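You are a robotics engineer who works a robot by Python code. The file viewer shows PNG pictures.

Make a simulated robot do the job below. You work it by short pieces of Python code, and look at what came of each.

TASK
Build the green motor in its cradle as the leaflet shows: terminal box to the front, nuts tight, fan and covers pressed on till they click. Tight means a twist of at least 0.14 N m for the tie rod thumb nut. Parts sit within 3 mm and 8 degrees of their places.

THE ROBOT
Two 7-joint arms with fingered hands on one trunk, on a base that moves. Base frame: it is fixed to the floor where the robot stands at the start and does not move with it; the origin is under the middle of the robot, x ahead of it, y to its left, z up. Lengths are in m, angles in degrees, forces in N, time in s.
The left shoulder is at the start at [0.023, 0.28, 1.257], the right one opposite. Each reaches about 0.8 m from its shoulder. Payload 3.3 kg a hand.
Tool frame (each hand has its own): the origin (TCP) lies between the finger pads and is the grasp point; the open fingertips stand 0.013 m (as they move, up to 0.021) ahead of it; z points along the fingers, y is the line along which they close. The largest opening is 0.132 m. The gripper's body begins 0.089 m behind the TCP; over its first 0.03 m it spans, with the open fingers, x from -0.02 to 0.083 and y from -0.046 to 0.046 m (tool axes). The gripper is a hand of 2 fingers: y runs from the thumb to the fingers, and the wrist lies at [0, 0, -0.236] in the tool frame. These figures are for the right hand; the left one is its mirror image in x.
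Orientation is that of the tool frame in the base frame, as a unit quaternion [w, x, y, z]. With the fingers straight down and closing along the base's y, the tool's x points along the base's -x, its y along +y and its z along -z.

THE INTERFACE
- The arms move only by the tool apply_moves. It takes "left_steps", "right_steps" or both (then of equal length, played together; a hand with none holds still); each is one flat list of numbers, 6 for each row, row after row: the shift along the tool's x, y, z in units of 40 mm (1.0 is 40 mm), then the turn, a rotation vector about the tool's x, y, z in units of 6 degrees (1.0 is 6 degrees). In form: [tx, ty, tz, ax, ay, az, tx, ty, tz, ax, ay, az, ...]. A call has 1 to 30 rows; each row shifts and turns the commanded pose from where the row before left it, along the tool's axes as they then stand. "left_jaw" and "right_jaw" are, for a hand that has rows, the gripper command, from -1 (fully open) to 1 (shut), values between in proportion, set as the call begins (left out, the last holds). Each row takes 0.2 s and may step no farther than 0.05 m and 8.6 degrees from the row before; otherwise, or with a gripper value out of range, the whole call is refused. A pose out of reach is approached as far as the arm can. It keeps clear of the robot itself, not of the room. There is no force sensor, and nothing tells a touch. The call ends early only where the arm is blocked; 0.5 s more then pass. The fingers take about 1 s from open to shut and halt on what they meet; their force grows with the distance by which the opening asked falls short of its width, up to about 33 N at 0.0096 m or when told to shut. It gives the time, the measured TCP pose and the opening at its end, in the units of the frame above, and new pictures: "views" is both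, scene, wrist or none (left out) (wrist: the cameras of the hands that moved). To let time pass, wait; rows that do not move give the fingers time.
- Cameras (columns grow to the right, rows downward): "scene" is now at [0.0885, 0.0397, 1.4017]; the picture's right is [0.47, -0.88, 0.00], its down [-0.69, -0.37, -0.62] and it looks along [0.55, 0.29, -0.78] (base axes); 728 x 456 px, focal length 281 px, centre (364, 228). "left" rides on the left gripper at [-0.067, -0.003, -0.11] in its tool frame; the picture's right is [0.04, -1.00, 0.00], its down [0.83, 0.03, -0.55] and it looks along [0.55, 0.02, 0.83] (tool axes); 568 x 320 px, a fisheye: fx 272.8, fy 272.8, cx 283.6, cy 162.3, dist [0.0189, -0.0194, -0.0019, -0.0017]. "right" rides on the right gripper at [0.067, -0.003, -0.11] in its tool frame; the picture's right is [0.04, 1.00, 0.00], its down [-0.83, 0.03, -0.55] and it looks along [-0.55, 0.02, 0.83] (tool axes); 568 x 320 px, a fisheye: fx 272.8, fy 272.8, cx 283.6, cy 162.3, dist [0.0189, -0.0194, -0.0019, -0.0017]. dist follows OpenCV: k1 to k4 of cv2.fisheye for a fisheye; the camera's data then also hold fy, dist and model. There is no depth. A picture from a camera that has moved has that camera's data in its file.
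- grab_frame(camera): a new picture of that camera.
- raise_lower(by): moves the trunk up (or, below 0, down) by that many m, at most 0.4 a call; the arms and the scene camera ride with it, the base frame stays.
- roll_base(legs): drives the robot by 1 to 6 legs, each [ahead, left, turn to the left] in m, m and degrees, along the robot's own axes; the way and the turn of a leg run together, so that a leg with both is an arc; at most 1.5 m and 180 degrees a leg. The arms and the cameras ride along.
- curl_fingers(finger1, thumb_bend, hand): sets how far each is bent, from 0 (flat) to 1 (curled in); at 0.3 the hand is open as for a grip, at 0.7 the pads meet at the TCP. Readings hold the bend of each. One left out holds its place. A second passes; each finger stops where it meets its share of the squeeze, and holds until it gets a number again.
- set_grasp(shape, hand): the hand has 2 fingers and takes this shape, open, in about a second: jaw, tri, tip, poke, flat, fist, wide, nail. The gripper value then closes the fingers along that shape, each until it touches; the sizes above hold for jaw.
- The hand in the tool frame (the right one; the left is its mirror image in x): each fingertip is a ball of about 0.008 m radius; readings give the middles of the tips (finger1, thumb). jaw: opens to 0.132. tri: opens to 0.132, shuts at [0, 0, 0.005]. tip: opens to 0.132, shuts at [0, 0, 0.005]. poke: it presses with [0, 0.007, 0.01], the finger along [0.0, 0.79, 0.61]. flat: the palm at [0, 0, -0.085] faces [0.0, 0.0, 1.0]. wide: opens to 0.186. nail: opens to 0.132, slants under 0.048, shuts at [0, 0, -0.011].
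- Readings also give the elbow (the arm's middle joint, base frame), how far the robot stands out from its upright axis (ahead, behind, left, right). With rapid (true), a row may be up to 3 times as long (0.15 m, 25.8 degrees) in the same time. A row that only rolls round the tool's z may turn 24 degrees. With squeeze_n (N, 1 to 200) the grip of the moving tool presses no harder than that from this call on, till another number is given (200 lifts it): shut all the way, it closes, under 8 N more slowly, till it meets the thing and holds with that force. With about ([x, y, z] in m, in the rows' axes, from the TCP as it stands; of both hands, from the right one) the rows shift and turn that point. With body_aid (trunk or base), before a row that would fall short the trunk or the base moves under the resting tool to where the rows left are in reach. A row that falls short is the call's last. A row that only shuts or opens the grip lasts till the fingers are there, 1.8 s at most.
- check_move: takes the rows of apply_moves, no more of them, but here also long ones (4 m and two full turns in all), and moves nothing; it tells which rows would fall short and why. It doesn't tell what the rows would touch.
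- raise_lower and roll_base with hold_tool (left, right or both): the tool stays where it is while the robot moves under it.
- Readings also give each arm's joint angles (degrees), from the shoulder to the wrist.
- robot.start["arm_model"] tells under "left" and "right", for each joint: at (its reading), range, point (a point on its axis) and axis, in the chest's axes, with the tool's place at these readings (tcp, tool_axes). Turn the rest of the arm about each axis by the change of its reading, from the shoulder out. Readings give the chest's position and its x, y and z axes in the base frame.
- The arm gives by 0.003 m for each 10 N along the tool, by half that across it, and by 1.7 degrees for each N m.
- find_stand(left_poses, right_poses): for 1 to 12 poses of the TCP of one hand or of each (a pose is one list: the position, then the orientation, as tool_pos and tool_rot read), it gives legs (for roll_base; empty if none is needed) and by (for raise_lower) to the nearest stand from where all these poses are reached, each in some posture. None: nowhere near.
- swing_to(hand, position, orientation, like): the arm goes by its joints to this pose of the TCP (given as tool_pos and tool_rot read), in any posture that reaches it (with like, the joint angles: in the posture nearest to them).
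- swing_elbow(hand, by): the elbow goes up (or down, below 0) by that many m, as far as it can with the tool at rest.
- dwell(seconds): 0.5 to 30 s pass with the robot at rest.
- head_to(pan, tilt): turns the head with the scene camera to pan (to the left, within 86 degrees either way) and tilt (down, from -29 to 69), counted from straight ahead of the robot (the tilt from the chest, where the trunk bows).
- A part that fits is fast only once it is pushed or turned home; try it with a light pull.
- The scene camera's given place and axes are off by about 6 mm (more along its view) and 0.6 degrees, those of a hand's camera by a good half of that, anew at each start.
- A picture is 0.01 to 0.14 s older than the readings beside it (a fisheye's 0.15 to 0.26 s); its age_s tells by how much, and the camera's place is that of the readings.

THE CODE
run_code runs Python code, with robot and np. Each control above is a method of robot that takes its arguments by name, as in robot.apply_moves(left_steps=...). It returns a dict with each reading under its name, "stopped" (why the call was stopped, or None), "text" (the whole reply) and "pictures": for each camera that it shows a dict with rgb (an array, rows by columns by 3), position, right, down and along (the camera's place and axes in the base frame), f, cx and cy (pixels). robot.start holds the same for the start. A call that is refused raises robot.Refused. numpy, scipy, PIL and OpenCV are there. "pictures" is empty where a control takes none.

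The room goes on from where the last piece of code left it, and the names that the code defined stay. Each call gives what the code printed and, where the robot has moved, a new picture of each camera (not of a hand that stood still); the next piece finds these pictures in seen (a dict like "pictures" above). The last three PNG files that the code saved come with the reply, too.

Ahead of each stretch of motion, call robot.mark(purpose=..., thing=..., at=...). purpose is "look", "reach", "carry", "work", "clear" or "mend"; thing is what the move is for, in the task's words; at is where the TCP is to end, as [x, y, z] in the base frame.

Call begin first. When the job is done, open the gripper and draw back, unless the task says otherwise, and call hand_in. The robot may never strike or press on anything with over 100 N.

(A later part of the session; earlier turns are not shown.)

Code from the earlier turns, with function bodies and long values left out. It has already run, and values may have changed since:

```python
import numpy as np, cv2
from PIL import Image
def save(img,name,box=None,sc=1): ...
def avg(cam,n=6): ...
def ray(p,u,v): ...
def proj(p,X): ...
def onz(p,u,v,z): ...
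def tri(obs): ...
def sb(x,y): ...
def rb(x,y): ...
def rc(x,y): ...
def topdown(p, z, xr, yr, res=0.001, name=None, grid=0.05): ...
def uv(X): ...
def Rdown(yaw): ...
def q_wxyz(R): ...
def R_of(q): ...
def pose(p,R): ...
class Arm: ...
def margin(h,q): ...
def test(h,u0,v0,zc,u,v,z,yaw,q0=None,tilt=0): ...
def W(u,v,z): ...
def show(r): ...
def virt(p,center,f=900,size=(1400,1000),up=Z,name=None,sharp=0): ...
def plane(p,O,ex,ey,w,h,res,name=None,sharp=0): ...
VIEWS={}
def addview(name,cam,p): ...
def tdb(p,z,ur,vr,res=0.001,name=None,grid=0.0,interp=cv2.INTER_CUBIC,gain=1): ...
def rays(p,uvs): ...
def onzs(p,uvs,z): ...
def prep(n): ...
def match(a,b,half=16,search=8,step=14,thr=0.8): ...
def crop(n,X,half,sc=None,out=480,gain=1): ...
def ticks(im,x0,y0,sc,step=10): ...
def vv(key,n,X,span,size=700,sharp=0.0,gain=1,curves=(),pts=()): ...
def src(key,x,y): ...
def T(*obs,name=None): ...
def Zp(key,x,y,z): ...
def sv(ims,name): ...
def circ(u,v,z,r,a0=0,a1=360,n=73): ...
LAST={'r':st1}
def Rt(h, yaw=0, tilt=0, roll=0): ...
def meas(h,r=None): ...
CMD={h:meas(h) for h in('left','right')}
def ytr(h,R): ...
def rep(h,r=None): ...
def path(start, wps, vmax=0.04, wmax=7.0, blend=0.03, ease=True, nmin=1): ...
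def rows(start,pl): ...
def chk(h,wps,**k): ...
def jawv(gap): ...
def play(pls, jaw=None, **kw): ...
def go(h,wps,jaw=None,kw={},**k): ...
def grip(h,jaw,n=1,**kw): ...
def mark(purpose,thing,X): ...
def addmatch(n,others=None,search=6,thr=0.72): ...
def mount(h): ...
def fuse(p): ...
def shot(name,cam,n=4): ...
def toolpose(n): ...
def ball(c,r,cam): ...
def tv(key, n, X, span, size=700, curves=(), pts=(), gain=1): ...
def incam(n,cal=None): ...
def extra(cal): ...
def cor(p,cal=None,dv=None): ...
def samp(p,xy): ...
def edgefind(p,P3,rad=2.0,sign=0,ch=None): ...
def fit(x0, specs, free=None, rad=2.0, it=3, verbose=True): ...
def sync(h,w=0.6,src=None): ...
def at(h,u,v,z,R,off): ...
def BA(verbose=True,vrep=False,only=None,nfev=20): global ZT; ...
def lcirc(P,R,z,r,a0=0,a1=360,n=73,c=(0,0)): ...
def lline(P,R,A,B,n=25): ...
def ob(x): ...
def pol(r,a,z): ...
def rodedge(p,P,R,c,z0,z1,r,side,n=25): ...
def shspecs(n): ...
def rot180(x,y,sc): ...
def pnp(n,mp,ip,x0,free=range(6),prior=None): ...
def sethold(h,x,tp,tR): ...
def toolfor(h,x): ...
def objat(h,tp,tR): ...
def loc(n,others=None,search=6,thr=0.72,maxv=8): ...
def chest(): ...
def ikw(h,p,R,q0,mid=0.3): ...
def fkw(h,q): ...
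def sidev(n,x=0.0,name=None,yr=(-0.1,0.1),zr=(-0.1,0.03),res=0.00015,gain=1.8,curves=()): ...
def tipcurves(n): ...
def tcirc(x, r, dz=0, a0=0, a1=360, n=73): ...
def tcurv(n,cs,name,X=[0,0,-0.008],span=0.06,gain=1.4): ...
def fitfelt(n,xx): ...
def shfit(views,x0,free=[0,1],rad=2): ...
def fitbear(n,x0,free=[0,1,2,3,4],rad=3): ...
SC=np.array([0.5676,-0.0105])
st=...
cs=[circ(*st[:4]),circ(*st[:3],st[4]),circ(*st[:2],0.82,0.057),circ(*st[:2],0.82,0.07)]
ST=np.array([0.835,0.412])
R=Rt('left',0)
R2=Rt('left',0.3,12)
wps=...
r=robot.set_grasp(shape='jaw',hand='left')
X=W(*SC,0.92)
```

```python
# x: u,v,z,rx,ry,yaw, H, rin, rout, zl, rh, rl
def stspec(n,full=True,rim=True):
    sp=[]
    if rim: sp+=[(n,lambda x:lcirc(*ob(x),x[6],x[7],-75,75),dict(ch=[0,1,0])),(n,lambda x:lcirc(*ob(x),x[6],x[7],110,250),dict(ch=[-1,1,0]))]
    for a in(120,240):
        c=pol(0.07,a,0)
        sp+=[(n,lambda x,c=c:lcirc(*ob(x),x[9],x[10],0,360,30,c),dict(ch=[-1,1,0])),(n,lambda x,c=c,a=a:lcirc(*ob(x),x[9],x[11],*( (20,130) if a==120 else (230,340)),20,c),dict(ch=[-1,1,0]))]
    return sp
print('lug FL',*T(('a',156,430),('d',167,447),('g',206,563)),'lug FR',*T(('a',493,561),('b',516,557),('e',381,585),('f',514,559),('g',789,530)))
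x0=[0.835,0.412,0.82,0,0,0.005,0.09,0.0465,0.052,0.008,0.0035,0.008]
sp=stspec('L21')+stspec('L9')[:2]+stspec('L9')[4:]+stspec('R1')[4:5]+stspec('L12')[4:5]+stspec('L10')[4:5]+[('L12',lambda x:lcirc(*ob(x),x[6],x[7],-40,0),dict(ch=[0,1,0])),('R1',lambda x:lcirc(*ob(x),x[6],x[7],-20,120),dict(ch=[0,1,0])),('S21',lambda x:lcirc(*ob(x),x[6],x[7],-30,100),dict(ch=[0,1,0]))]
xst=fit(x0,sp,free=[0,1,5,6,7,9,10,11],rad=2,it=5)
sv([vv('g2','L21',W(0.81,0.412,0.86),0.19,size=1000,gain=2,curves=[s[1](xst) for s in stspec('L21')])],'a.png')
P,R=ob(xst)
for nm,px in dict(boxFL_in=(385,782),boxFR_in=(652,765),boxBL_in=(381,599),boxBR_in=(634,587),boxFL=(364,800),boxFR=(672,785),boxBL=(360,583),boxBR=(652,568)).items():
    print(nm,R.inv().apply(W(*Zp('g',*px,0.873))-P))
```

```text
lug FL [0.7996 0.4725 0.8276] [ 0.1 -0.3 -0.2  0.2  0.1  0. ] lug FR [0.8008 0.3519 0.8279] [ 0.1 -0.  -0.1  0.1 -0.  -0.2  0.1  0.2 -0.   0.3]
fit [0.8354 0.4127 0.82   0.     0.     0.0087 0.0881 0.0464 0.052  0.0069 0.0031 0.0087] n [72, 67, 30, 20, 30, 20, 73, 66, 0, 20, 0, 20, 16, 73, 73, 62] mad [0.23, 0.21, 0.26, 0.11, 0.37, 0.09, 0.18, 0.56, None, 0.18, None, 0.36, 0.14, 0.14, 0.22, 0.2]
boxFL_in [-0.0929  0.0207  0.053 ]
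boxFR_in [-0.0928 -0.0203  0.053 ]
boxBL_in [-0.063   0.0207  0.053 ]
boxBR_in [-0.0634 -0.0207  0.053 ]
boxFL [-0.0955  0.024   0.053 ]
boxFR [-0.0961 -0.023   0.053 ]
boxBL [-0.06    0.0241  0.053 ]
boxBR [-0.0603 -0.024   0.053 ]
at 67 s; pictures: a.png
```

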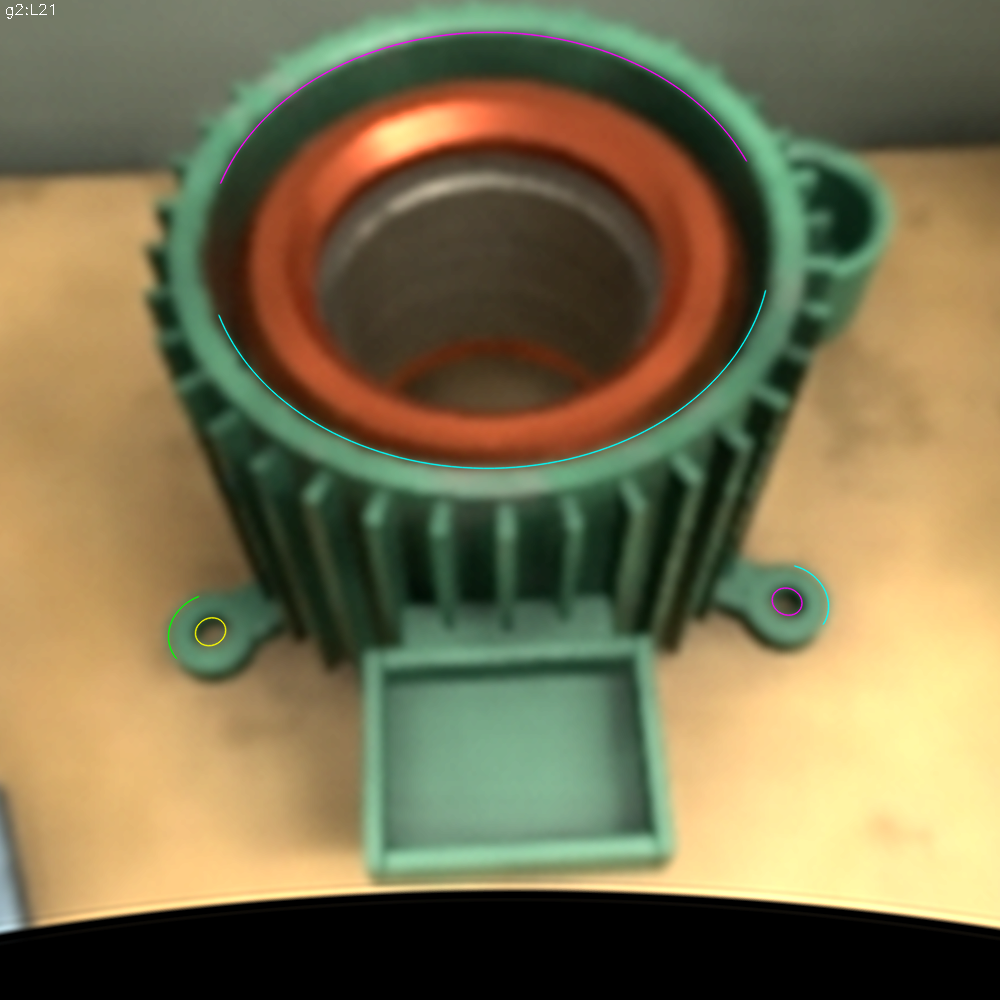

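```python
ST=xst[:2].copy(); tp,tR=toolpose('L21'); CMD['left']=(tp,CMD['left'][1])
R2=Rt('left',0.5,12); g=at('left',ST[0]-0.001,ST[1],0.888,R2,[0,-0.001,0.005])
r=go('left',[(g+W(-0.008,0,0.045),R2),(g,R2)],vmax=0.018,blend=0.02,jaw=-1)
shot('L22','left',6); loc('L22')
x22=fit(xst,stspec('L22'),free=[0,1,5],rad=3,it=4)
tp,tR=toolpose('L22'); print('grip point in tool',tR.inv().apply(W(x22[0]-0.001,x22[1],0.888)-tp))
sv([vv('g2','L22',W(0.81,0.412,0.87),0.2,size=900,gain=2,curves=[s[1](x22) for s in stspec('L22')])],'a.png')
```

```text
left t 69.9 stop None uvz [0.8338 0.4097 0.8931] ytr [ 0.24 11.81  0.11] err mm [ 0.5 -2.   0.2] deg [ 0.06 -0.19  0.26] gap 0.1315 tips [[0.0002, 0.0745, 0.0058], [0.0011, -0.0756, 0.005]] q [93.0, 29.3, -127.0, 42.1, -53.2, 22.6, 23.7]
L22 matches [('S6', 36), ('S8', 34), ('L21', 34), ('S2', 33), ('S1', 32), ('S21', 30), ('R0', 9), ('R1', 5)]
R0 L22 9 1.47 | S1 L22 32 0.57 | R1 L22 5 1.48 | S2 L22 33 0.60 | S6 L22 36 0.43 | S8 L22 34 0.62 | L21 L22 34 0.40 | S21 L22 30 0.51 | 
L22 [ 0.8 -0.4  0.8] [-0.03  0.    0.31] | 
tool [0.834  0.4098 0.8926] [-0.05 11.91  0.4 ]
fit [0.8351 0.4127 0.82   0.     0.     0.0071 0.0881 0.0464 0.052  0.0069 0.0031 0.0087] n [71, 63, 27, 20, 26, 20] mad [0.19, 0.36, 0.15, 0.14, 0.26, 0.19]
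grip point in tool [-0.0008 -0.0028  0.0045]
at 70 s; pictures: scene, left, a.png
```

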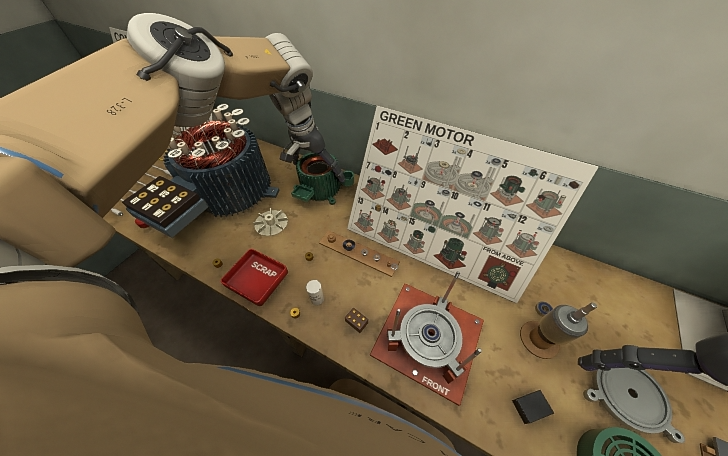

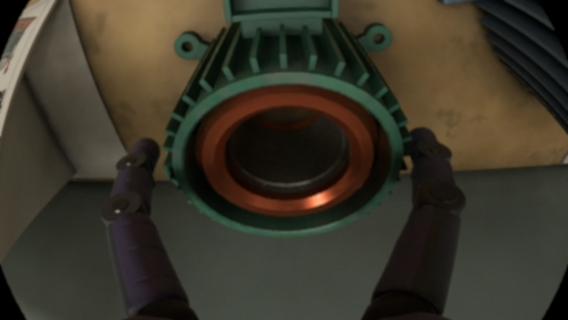

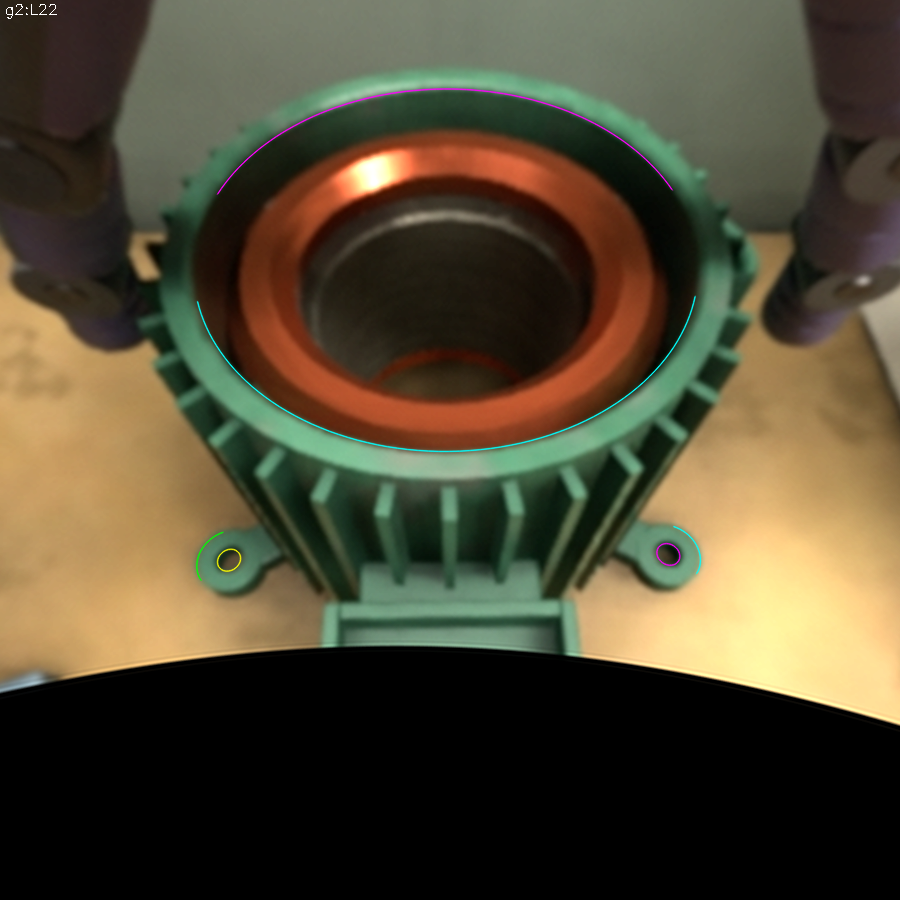

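```python
CMD['left']=(tp,CMD['left'][1]); p,R=CMD['left']
p=p+W(-0.0005,0.0016,0)
r=play({'left':[(p,R)]*6},{'left':1.0},squeeze_n=200)
mark('carry','stator housing',W(*SC,0.945))
r=go('left',[(p+W(0,0,0.03),R)],vmax=0.007)
shot('L23','left',6); loc('L23')
def stfit(n,x0,rad=3):
    x=fit(x0,stspec(n),free=[0,1,2,3,4,5],rad=rad,it=6); print('tilt/yaw deg',np.degrees(x[3:6])); return x
x23=x22.copy(); x23[2]+=0.027; x23=stfit('L23',x23,4)
tp,tR=toolpose('L23'); print('grip point in stator',ob(x23)[1].inv().apply(tp+tR.apply(LAST['r']['left_fingertips'])-ob(x23)[0]))
sv([vv('g2','L23',W(0.81,0.412,0.90),0.2,size=900,gain=2,curves=[s[1](x23) for s in stspec('L23')])],'a.png')
```

```text
left t 71.5 stop None uvz [0.8323 0.4121 0.8936] ytr [ 0.25 11.91 -0.02] err mm [-1.2  0.7  1. ] deg [-0.07 -0.09  0.24] gap 0.1062 tips [[0.0002, 0.0603, 0.0051], [-0.0001, -0.0636, 0.0047]] q [92.9, 29.4, -127.2, 41.5, -53.1, 23.3, 23.3]
left t 73.2 stop None uvz [0.8346 0.4116 0.9233] ytr [ 0.63 12.24 -0.22] err mm [1.1 0.2 0.7] deg [-0.19  0.24 -0.13] gap 0.0253 tips [[0.0003, -0.0038, -0.0092], [0.0002, -0.0164, 0.0003]] q [97.1, 30.8, -126.0, 45.0, -56.7, 22.3, 23.2]
L23 matches [('S2', 51), ('S6', 47), ('S1', 47), ('S8', 42), ('S21', 40), ('L21', 39), ('L22', 35), ('L9', 7)]
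S1 L23 47 0.57 | S2 L23 51 0.67 | S6 L23 47 0.56 | S8 L23 42 0.54 | L9 L23 7 0.38 | L21 L23 39 0.36 | S21 L23 40 0.66 | L22 L23 35 0.40 | 
L23 [-0.3 -0.8 -0.8] [0.1  0.01 0.2 ] | 
tool [0.8333 0.4105 0.923 ] [ 0.39 12.17  0.06]
fit [ 0.836   0.4099  0.8458 -0.0091 -0.035  -0.0055  0.0881  0.0464  0.052   0.0069  0.0031  0.0087] n [0, 35, 16, 0, 8, 0] mad [None, 0.37, 0.32, None, 0.2, None]
tilt/yaw deg [-0.5203 -2.0029 -0.3125]
grip point in stator [[-0.0014  0.0036  0.0863]
 [ 0.      0.0164  0.0771]]
at 74 s; pictures: scene, left, a.png
```

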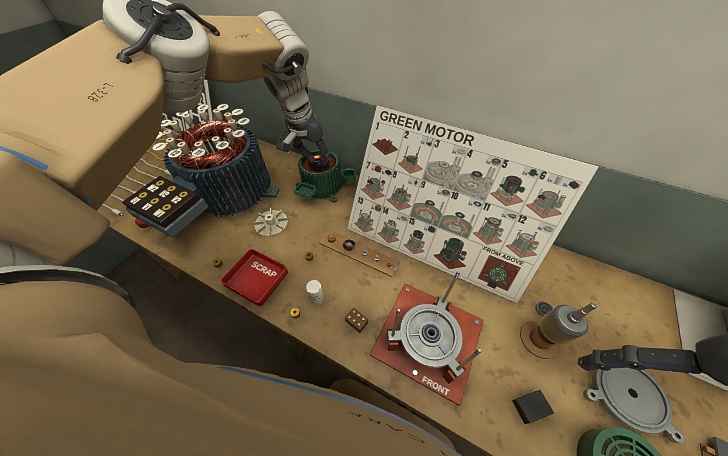

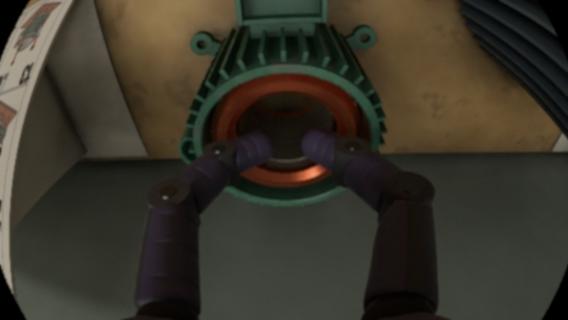

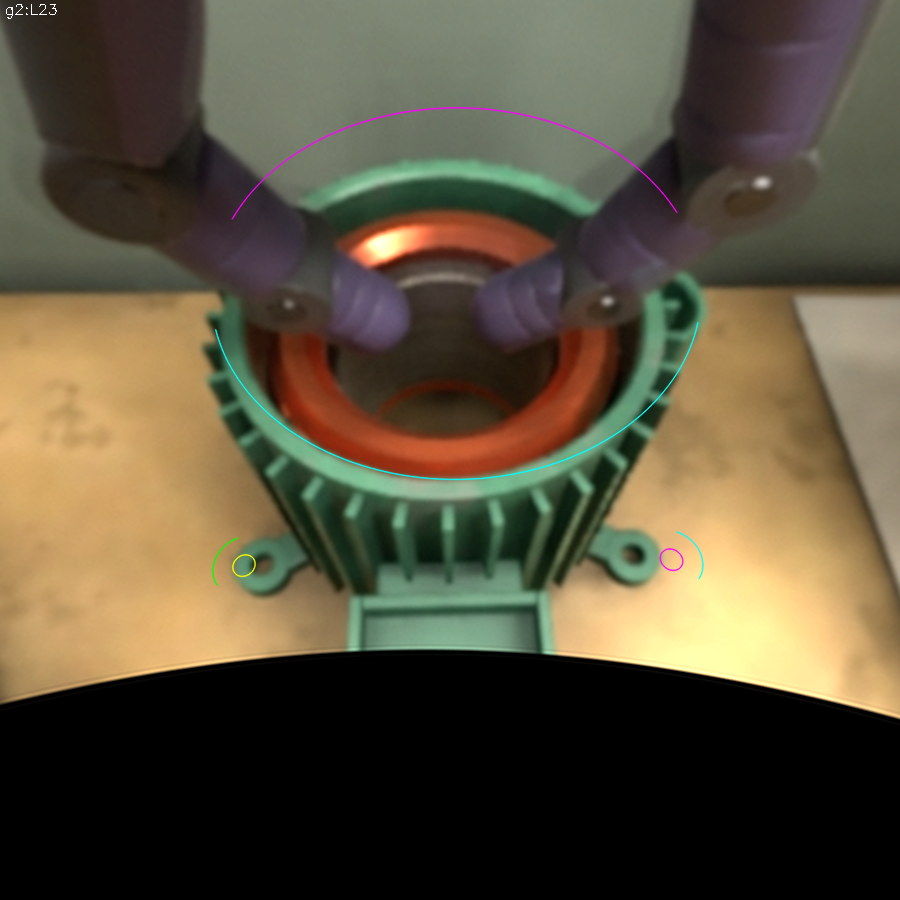

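```python
print(LAST['r']['left_bend'],LAST['r']['left_finger_gap'])
ims=[sidev(n,0.0095,None,yr=(-0.09,0.09),zr=(-0.085,0.02),res=0.00024,gain=2.0) for n in['R1','R3','R4','R5']]
Image.fromarray(np.vstack([np.hstack(ims[:2]),np.hstack(ims[2:])])).save('a.png')
shot('L24','left',6)
ims=[sidev(n,-0.0095,None,yr=(-0.09,0.09),zr=(-0.085,0.02),res=0.00024,gain=2.5) for n in['L22','L24','L11','L15']]
Image.fromarray(np.vstack([np.hstack(ims[:2]),np.hstack(ims[2:])])).save('b.png')
shot('S24','scene',3)
sv([vv('s','S24',W(0.83,0.41,0.92),0.25,gain=1.6),vv('s','R21',W(0.83,0.41,0.92),0.25,gain=1.6)],'c.png')
```

```text
[0.79, 0.61] 0.0253
at 74 s; pictures: a.png, b.png, c.png
```

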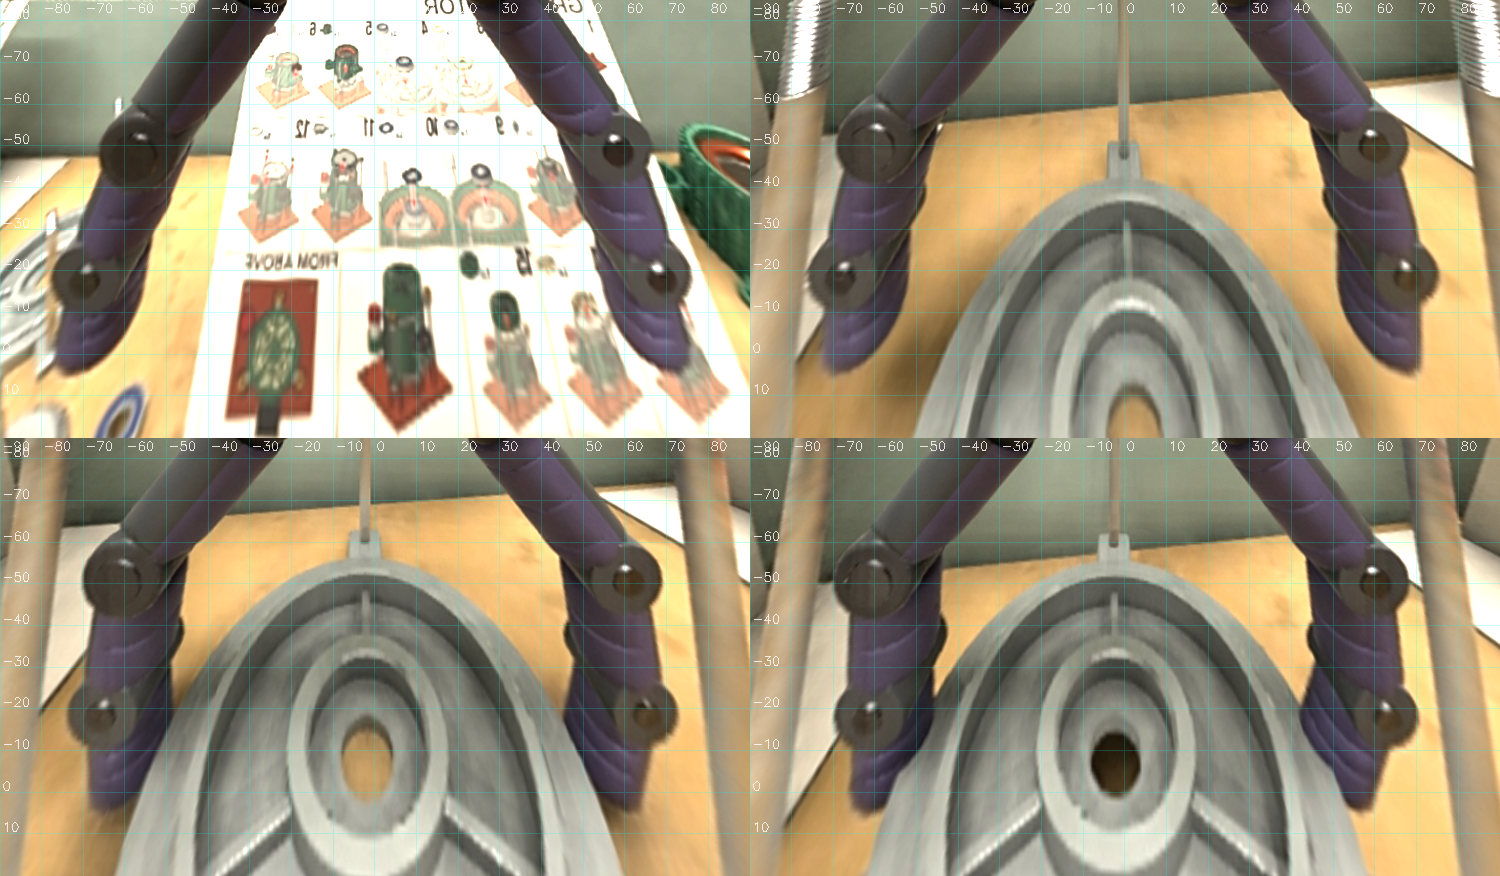

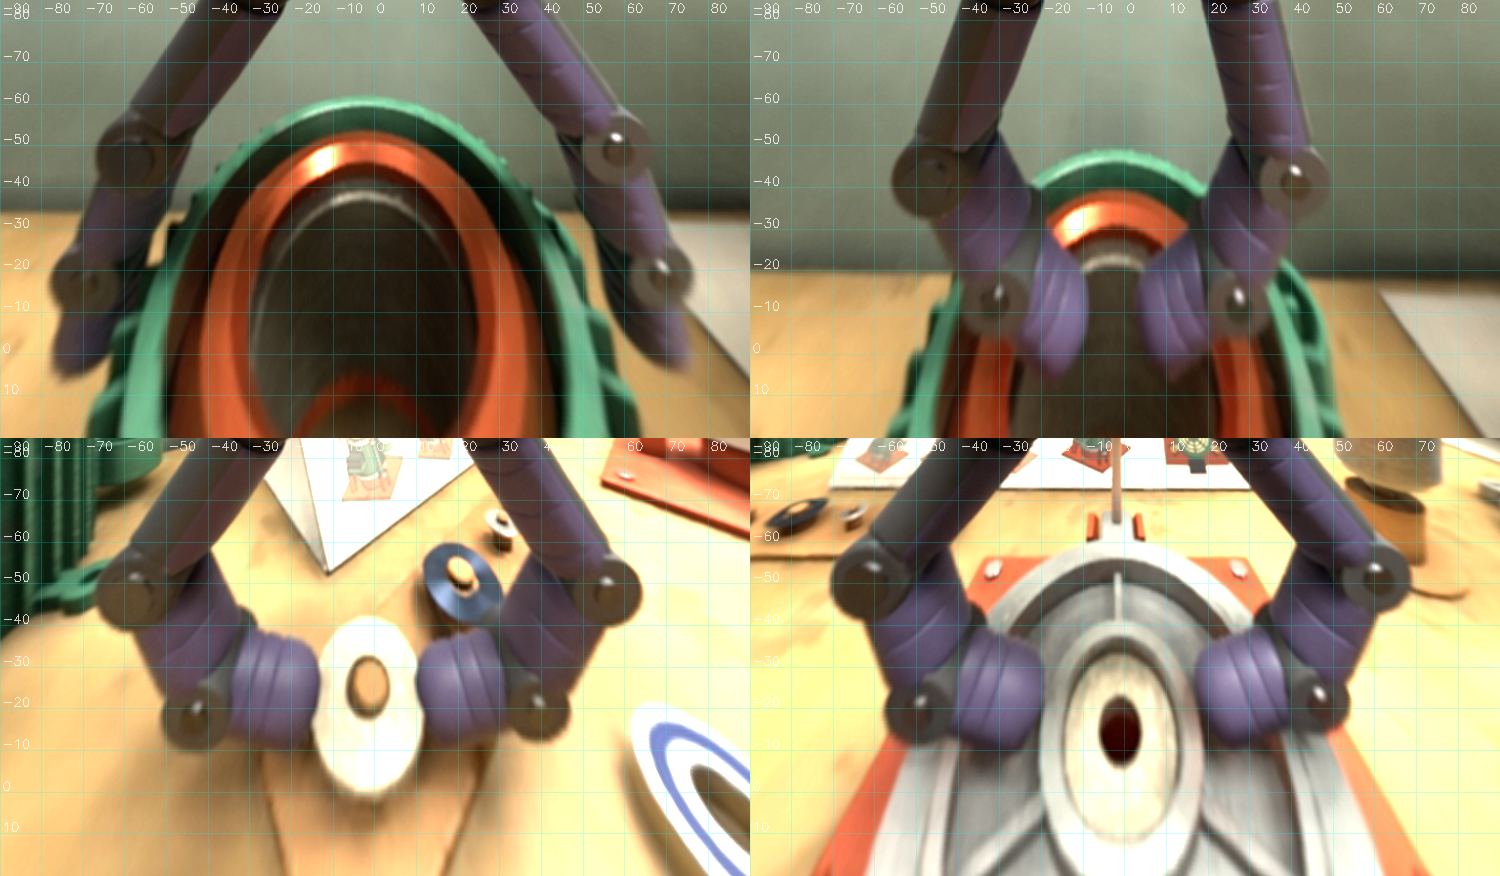

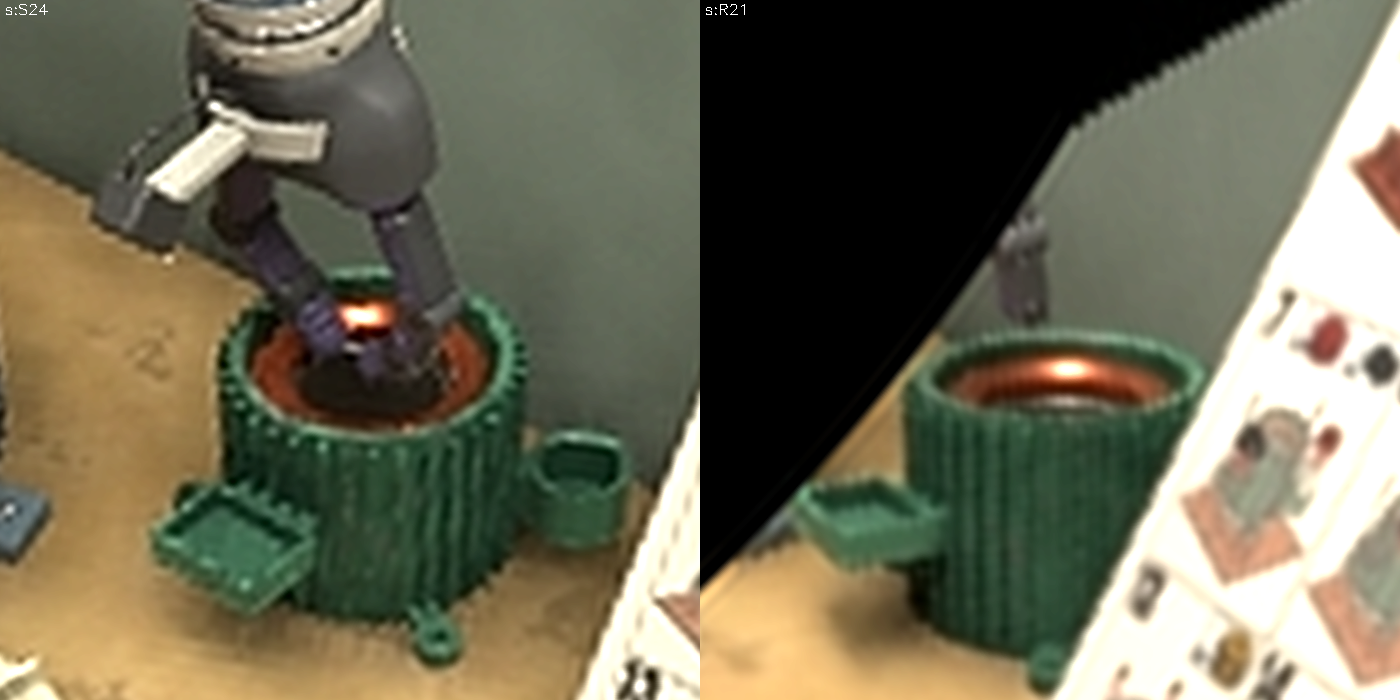

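```python
loc('L24')
def stfit(n,x0,free=[0,1,2,3,4,5],rad=3,sel=None):
    sp=stspec(n); sp=sp if sel is None else [sp[i] for i in sel]
    x=fit(x0,sp,free=free,rad=rad,it=6); print('tilt/yaw deg',np.degrees(x[3:6])); return x
x24=stfit('L24',x22,[0,1,5],5,[1,2,3,4,5])
sv([vv('g2','L24',W(0.81,0.412,0.87),0.2,size=900,gain=2,curves=[s[1](x24) for s in stspec('L24')])],'a.png')
```

```text
L24 matches [('L23', 82), ('S2', 48), ('S6', 47), ('S1', 46), ('S8', 43), ('L21', 39), ('S21', 38), ('L22', 36)]
S1 L24 46 0.54 | S2 L24 48 0.64 | S6 L24 47 0.59 | S8 L24 43 0.53 | L21 L24 39 0.32 | S21 L24 38 0.66 | L22 L24 36 0.44 | L23 L24 80 0.07 | 
L24 [-0.4 -0.9 -0.8] [0.1  0.03 0.23] | 
tool [0.8332 0.4105 0.9229] [ 0.38 12.17  0.09]
fit [0.8397 0.415  0.82   0.     0.     0.0106 0.0881 0.0464 0.052  0.0069 0.0031 0.0087] n [23, 11, 7, 9, 8] mad [0.33, 0.36, 0.72, 0.25, 0.18]
tilt/yaw deg [0.     0.     0.6078]
at 74 s; pictures: a.png
```

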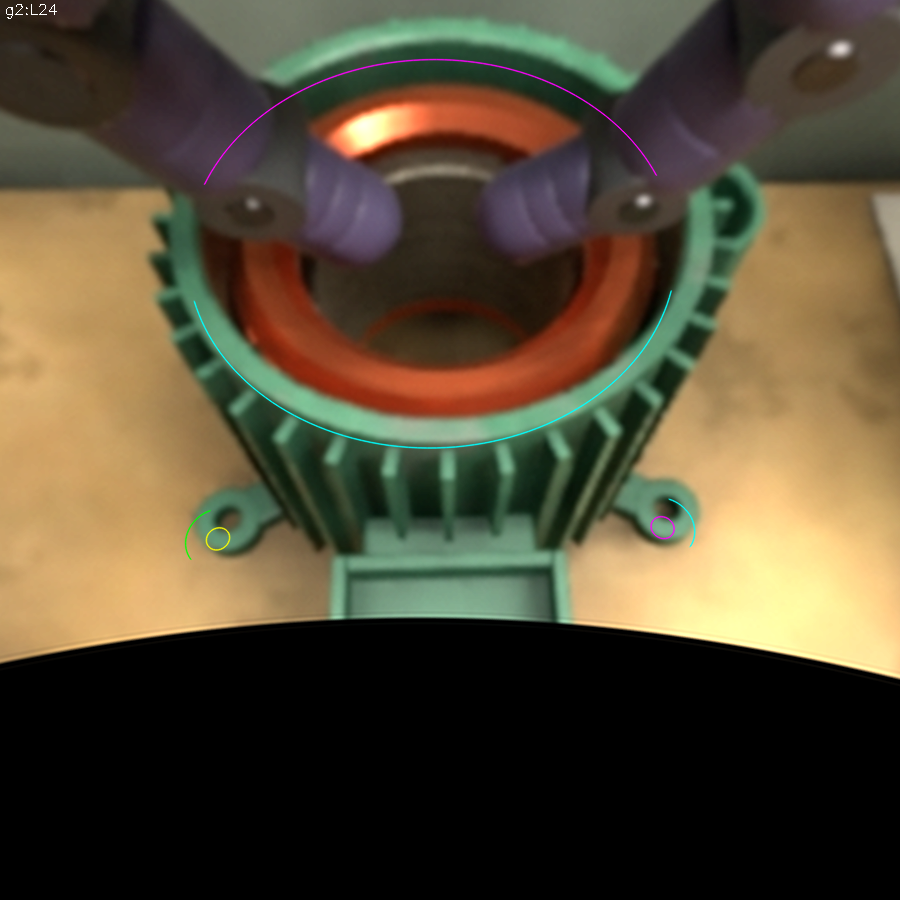

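```python
x0=x22.copy(); x0[:2]=[0.8455,0.412]
x24=stfit('L24',x0,[0,1,5],3,[1,2,3,4,5])
tp,tR=toolpose('L24'); CMD['left']=(tp,CMD['left'][1])
for tl in(4,6,8,10):
    R2=Rt('left',np.degrees(x24[5]),tl); g=at('left',x24[0],x24[1],0.895,R2,[0,-0.001,0.005])
    print(tl); chk('left',[(g+[0,0,0.04],R2),(g,R2),(g+[0,0,0.06],R2)])
```

```text
fit [0.8452 0.413  0.82   0.     0.     0.0119 0.0881 0.0464 0.052  0.0069 0.0031 0.0087] n [65, 23, 20, 26, 20] mad [0.21, 0.24, 0.25, 0.24, 0.13]
tilt/yaw deg [0.     0.     0.6825]
4
6 rows: left hand would fall short: row 2, 3 (row 2: joint 3 at its end (1 is at the shoulder); short by 0.006 m and 4.0 degrees; another posture of the arm reaches the last pose; with body_aid the robot looks for a place from which the rows are in reach)
left fingertips at the last pose, as now bent (base frame): [[0.721, 0.6, 0.955], [0.715, 0.62, 0.955]]
6
5 rows: left hand would fall short: row 2 (row 2: joint 3 at its end (1 is at the shoulder); short by 0.01 m and 2.0 degrees; another posture of the arm reaches the last pose; with body_aid the robot looks for a place from which the rows are in reach)
left fingertips at the last pose, as now bent (base frame): [[0.72, 0.6, 0.955], [0.715, 0.62, 0.955]]
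8
5 rows: left hand would fall short: row 2 (row 2: joint 3 at its end (1 is at the shoulder); short by 0.008 m and 1.0 degrees; another posture of the arm reaches the last pose; with body_aid the robot looks for a place from which the rows are in reach)
left fingertips at the last pose, as now bent (base frame): [[0.721, 0.6, 0.955], [0.715, 0.62, 0.955]]
10
5 rows: every row is in reach
left fingertips at the last pose, as now bent (base frame): [[0.72, 0.6, 0.955], [0.715, 0.62, 0.955]]
at 74 s; pictures: scene
```

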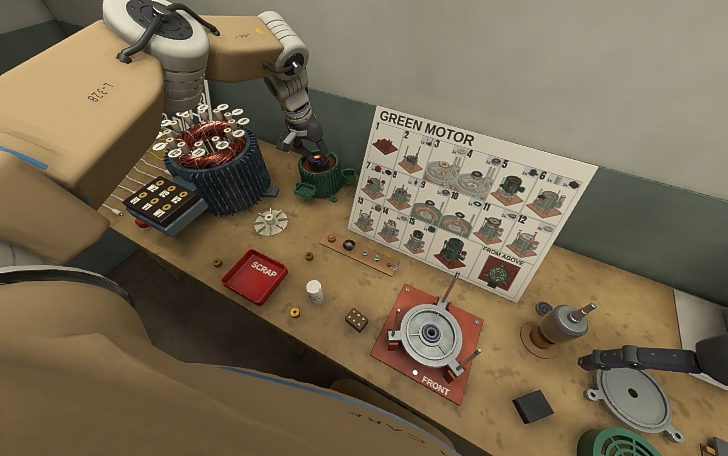

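```python
R2=Rt('left',0.7,10.5); g=at('left',x24[0],x24[1],0.8935,R2,[0.0,-0.001,0.005])
mark('mend','stator housing',g)
p,R=CMD['left']
pl=[(p+[0,0,0.012],R),(p+[0,0,0.018],R)]
pl+=path(pl[-1],[(g+[0,0,0.04],R2)],vmax=0.004,ease=False,nmin=4)
r=play({'left':pl},{'left':-1})
r=go('left',[(g,R2)],vmax=0.014)
shot('L25','left',6); loc('L25')
x25=stfit('L25',x24,[0,1,5])
tp,tR=toolpose('L25'); print('grip point in tool',tR.inv().apply(W(x25[0],x25[1],0.8935)-tp))
```

```text
left t 75.9 stop None uvz [0.8441 0.413  0.9386] ytr [ 0.58 10.55  0.13] err mm [-0.2  1.   0.2] deg [0.11 0.05 0.12] gap 0.1317 tips [[0.0, 0.074, 0.0045], [-0.0001, -0.0751, 0.0048]] q [96.0, 22.7, -134.3, 30.0, -57.7, 35.3, 20.5]
left t 77.3 stop None uvz [0.8459 0.4111 0.8971] ytr [ 0.58 10.44  0.14] err mm [ 1.6 -0.9 -1.3] deg [ 0.12 -0.06  0.12] gap 0.1317 tips [[0.0, 0.074, 0.0045], [-0.0001, -0.0751, 0.0048]] q [89.8, 20.6, -136.4, 25.0, -51.9, 37.2, 23.0]
L25 matches [('L24', 55), ('L23', 54), ('S6', 40), ('S2', 40), ('L22', 38), ('S8', 36), ('S1', 36), ('L21', 33)]
S1 L25 36 0.62 | S2 L25 40 0.70 | S6 L25 40 0.52 | S8 L25 36 0.59 | L21 L25 33 0.37 | L22 L25 38 0.35 | L23 L25 54 0.36 | L24 L25 55 0.42 | 
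L25 [-0.3 -0.3 -2.2] [-0.15 -0.08  0.15] | 
tool [0.8442 0.4107 0.8988] [ 0.35 10.59  0.22]
fit [0.8448 0.4133 0.82   0.     0.     0.0144 0.0881 0.0464 0.052  0.0069 0.0031 0.0087] n [65, 62, 27, 19, 30, 20] mad [0.6, 0.18, 0.57, 0.57, 0.32, 0.29]
tilt/yaw deg [0.     0.     0.8267]
grip point in tool [-0.0004 -0.0026  0.0053]
at 77 s; pictures: scene, left
```

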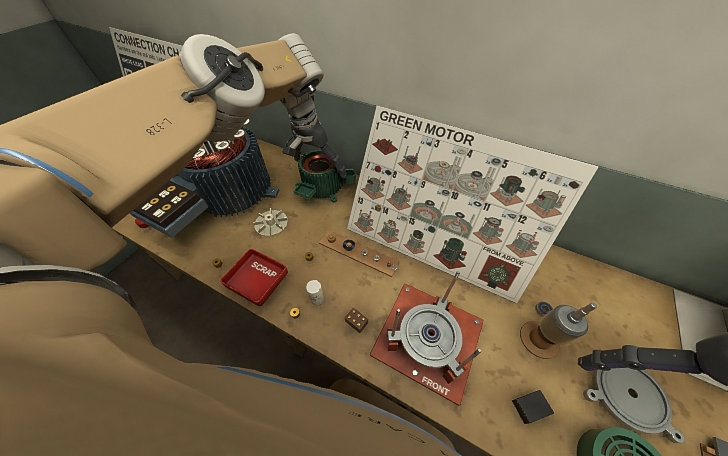

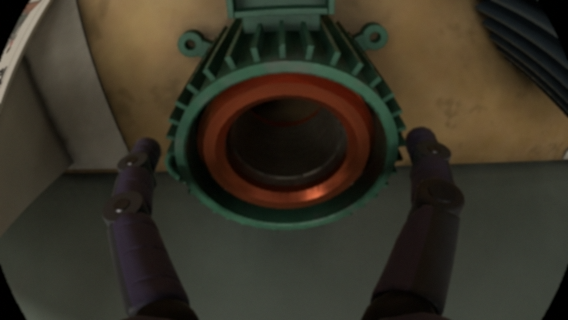

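```python
CMD['left']=(tp,CMD['left'][1]); p,R=CMD['left']
p=p+W(0.0008,0.0016,0)
r=play({'left':[(p,R)]*4},{'left':1.0}); print(r['left_bend'])
for i in range(3):
    r=robot.dwell(seconds=0.6); LAST['r']=r; print(r['t'],r['left_finger_gap'],r['left_fingertips'],r['left_bend'])
shot('L26','left',6); loc('L26'); x26=stfit('L26',x25,[0,1,5])
tp,tR=toolpose('L26')
cs=[tR.inv().apply(circ(x26[0],x26[1],0.904,0.057)-tp)]
sidev('L26',-0.0095,'a.png',yr=(-0.09,0.09),zr=(-0.085,0.03),res=0.00013,gain=2.5,curves=tipcurves('L26')+cs)
```

```text
left t 78.6 stop None uvz [0.8469 0.4132 0.8987] ytr [ 0.58 10.55  0.13] err mm [ 1.9  0.9 -0.1] deg [0.11 0.05 0.12] gap 0.1118 tips [[-0.0002, 0.0615, 0.0062], [-0.0003, -0.0627, 0.0055]] q [89.5, 20.2, -137.7, 23.9, -51.2, 38.5, 23.6]
[0.37, 0.36]
79.2 0.1059 [[-0.0002, 0.0606, 0.0065], [-0.0002, -0.062, 0.0052]] [0.38, 0.39]
79.8 0.1056 [[-0.0002, 0.0606, 0.0065], [-0.0002, -0.062, 0.0052]] [0.38, 0.39]
80.4 0.1056 [[-0.0002, 0.0606, 0.0065], [-0.0002, -0.062, 0.0052]] [0.38, 0.39]
L26 matches [('L24', 63), ('L23', 58), ('L25', 57), ('S6', 41), ('S2', 41), ('S1', 39), ('L22', 39), ('S8', 38)]
S1 L26 39 0.56 | S2 L26 41 0.59 | S6 L26 41 0.53 | S8 L26 38 0.44 | L22 L26 39 0.36 | L23 L26 58 0.31 | L24 L26 63 0.35 | L25 L26 57 0.26 | 
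L26 [ 0.2 -1.8 -0.4] [-0.03  0.02  0.23] | 
tool [0.846  0.4131 0.8976] [ 0.42 10.66  0.2 ]
fit [0.845  0.4131 0.82   0.     0.     0.0122 0.0881 0.0464 0.052  0.0069 0.0031 0.0087] n [73, 66, 22, 20, 28, 20] mad [0.32, 0.36, 0.5, 0.34, 0.28, 0.06]
tilt/yaw deg [0.    0.    0.698]
at 80 s; pictures: scene, left, a.png
```

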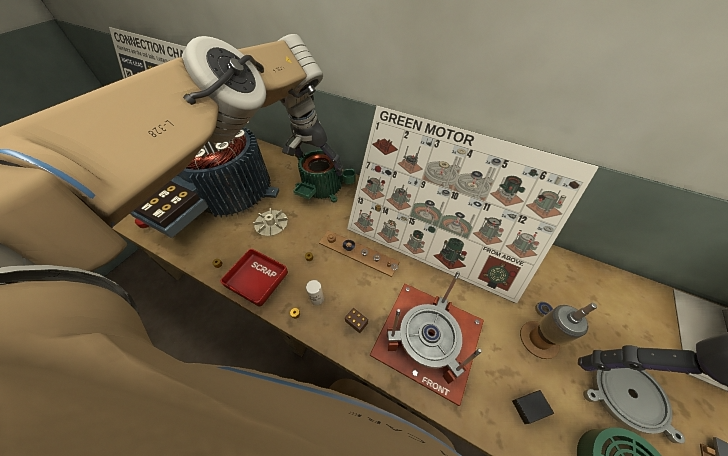

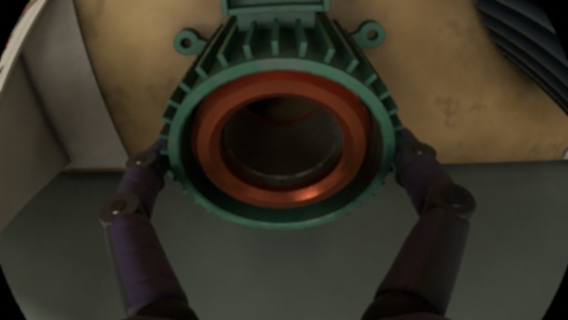

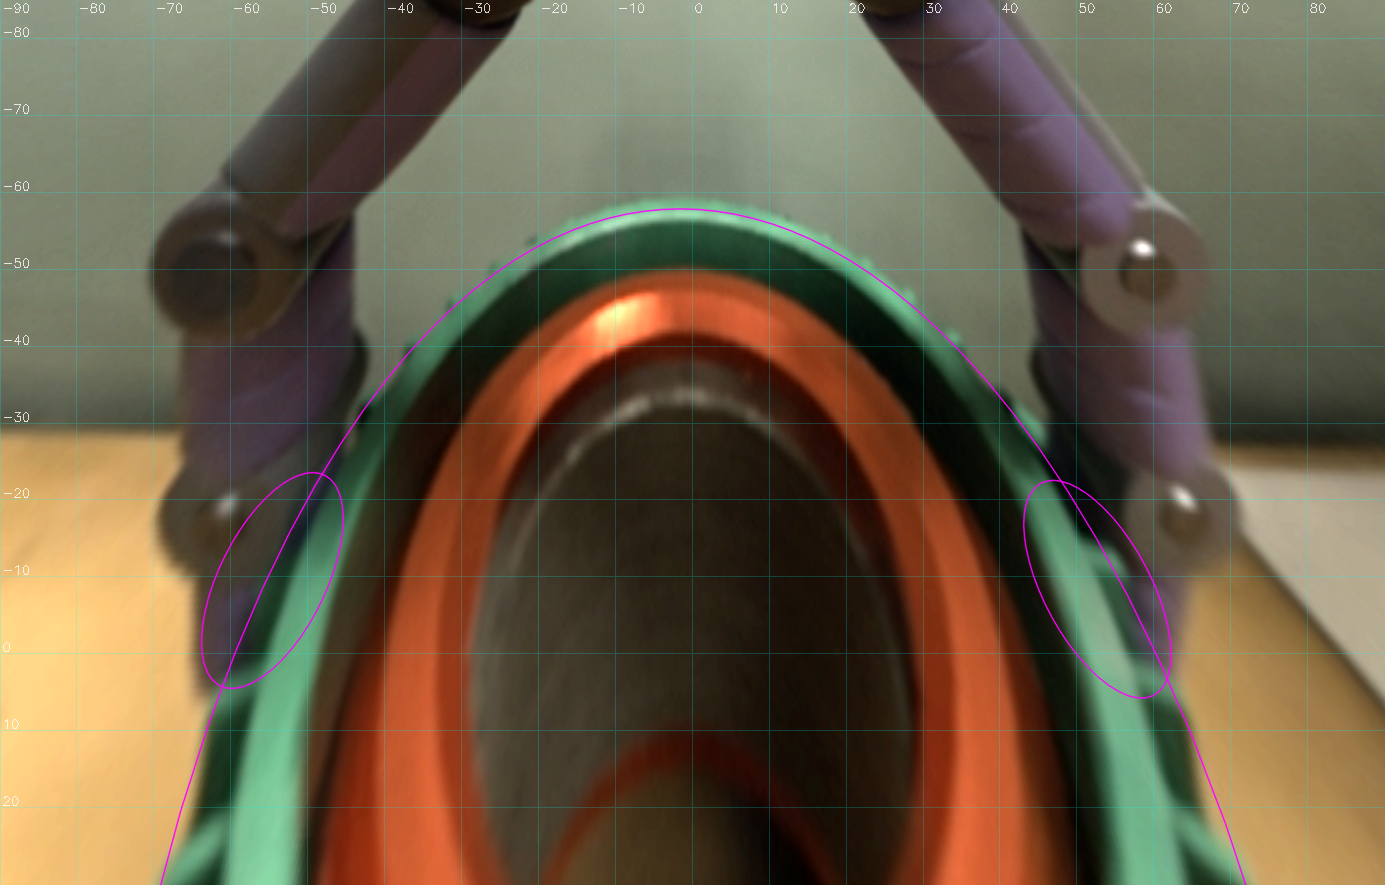

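```python
tp26=tp.copy(); p,R=CMD['left']
r=go('left',[(p+W(0,0,0.007),R)],vmax=0.0012,ease=False); print(r['left_bend'])
shot('L27','left',6); loc('L27'); x27=stfit('L27',x26)
tp,tR=toolpose('L27'); print('hand rose',uv(tp-tp26),'stator rose',x27[:3]-x26[:3])
sv([vv('g2','L27',W(0.82,0.412,0.87),0.2,size=900,gain=2,curves=[s[1](x27) for s in stspec('L27')])],'a.png')
```

```text
left t 81.7 stop None uvz [0.8462 0.4138 0.8979] ytr [ 0.7  10.31  0.03] err mm [ 1.2  1.5 -7.9] deg [ 0.03 -0.19 -0.  ] gap 0.1055 tips [[-0.0002, 0.0606, 0.0065], [-0.0002, -0.062, 0.0052]] q [90.0, 20.6, -136.7, 24.8, -52.0, 37.7, 23.0]
[0.38, 0.39]
L27 matches [('L26', 64), ('L24', 63), ('L23', 59), ('L25', 55), ('S2', 44), ('S6', 39), ('L22', 39), ('S8', 37)]
S2 L27 44 0.66 | S6 L27 39 0.51 | S8 L27 37 0.53 | L22 L27 39 0.31 | L23 L27 59 0.36 | L24 L27 63 0.38 | L25 L27 55 0.23 | L26 L27 64 0.13 | 
L27 [-0.3 -1.1 -0.8] [-0.03 -0.08  0.26] | 
tool [0.8459 0.4131 0.8981] [ 0.4  10.43  0.15]
fit [ 0.845   0.413   0.8204  0.0006 -0.0024  0.0127  0.0881  0.0464  0.052   0.0069  0.0031  0.0087] n [73, 68, 25, 20, 27, 20] mad [0.07, 0.21, 0.48, 0.3, 0.19, 0.25]
tilt/yaw deg [ 0.0317 -0.1364  0.7272]
hand rose [-0.     -0.      0.0005] stator rose [ 0.     -0.0001  0.0004]
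at 82 s; pictures: scene, a.png
```

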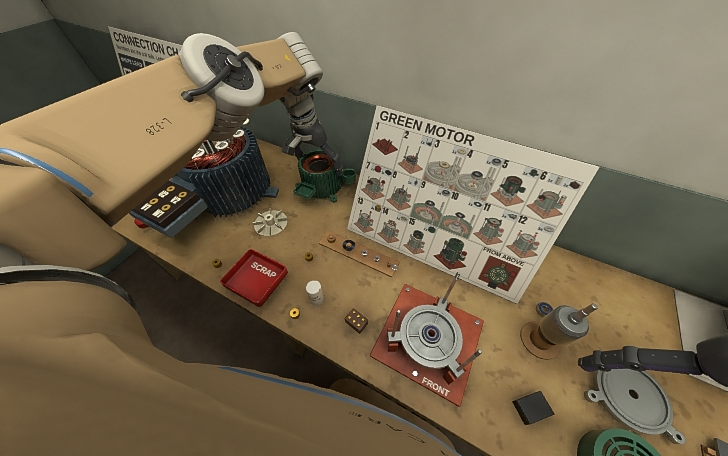

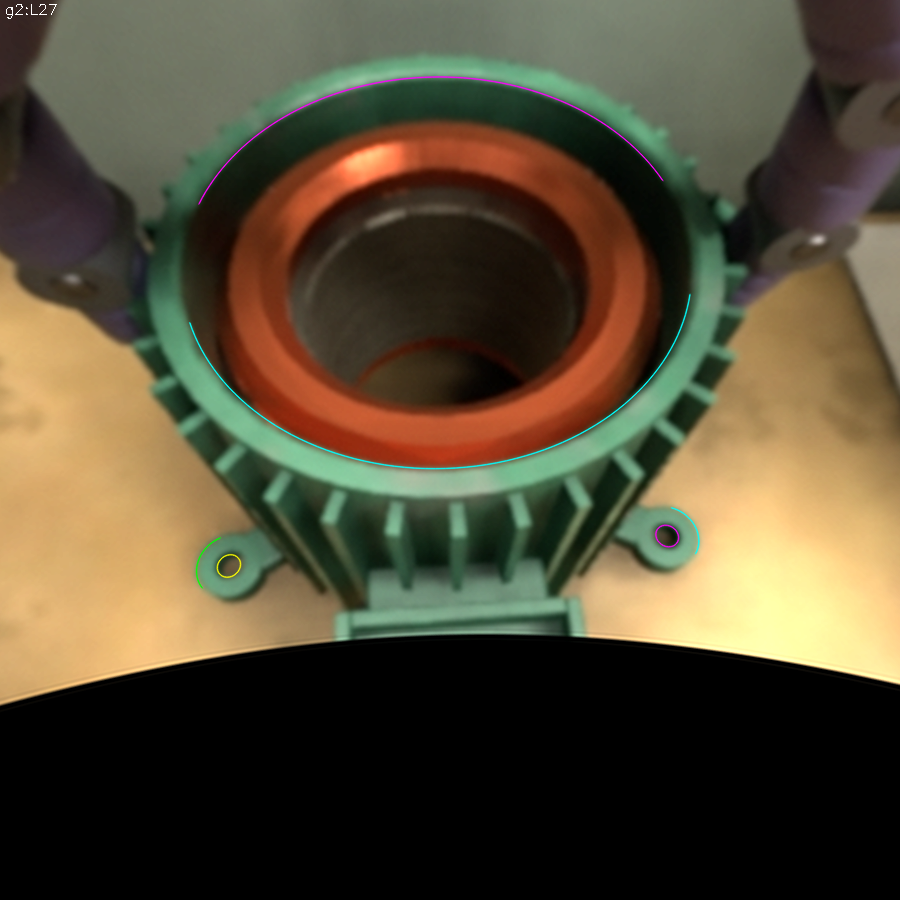

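```python
p,R=CMD['left']
r=go('left',[(p+W(0,0,0.006),R)],vmax=0.0012,ease=False); print(r['left_bend'],r['chest position'])
shot('L28','left',6); loc('L28'); x28=stfit('L28',x27)
tp,tR=toolpose('L28'); print('hand rose',uv(tp-tp26),'stator rose',x28[:3]-x26[:3])
```

```text
left t 83.1 stop None uvz [0.8473 0.4167 0.9049] ytr [ 0.72 10.52 -0.11] err mm [ 2.2  4.4 -6.9] deg [-0.11  0.02 -0.02] gap 0.1054 tips [[-0.0002, 0.0606, 0.0065], [-0.0002, -0.0611, 0.0053]] q [91.0, 21.2, -136.1, 25.5, -52.9, 37.2, 22.3]
[0.38, 0.39] [0.2825, 0.0501, 1.255]
L28 matches [('L27', 51), ('L26', 43), ('L24', 41), ('L23', 36), ('S6', 35), ('S21', 35), ('S2', 34), ('S8', 30)]
S2 L28 34 0.42 | S6 L28 35 0.40 | S8 L28 30 0.42 | S21 L28 35 0.63 | L23 L28 36 0.23 | L24 L28 41 0.27 | L26 L28 43 0.22 | L27 L28 51 0.29 | 
L28 [-2.5 -2.   0.7] [0.22 0.05 0.25] | 
tool [0.8467 0.4138 0.9025] [ 0.55 10.34  0.1 ]
fit [0.844  0.4149 0.8213 0.0174 0.0011 0.0016 0.0881 0.0464 0.052  0.0069 0.0031 0.0087] n [73, 66, 28, 20, 26, 20] mad [0.17, 0.3, 0.54, 0.22, 0.19, 0.15]
tilt/yaw deg [0.9993 0.0628 0.0934]
hand rose [0.0007 0.0007 0.0049] stator rose [-0.0009  0.0018  0.0013]
at 83 s; pictures: scene, left
```

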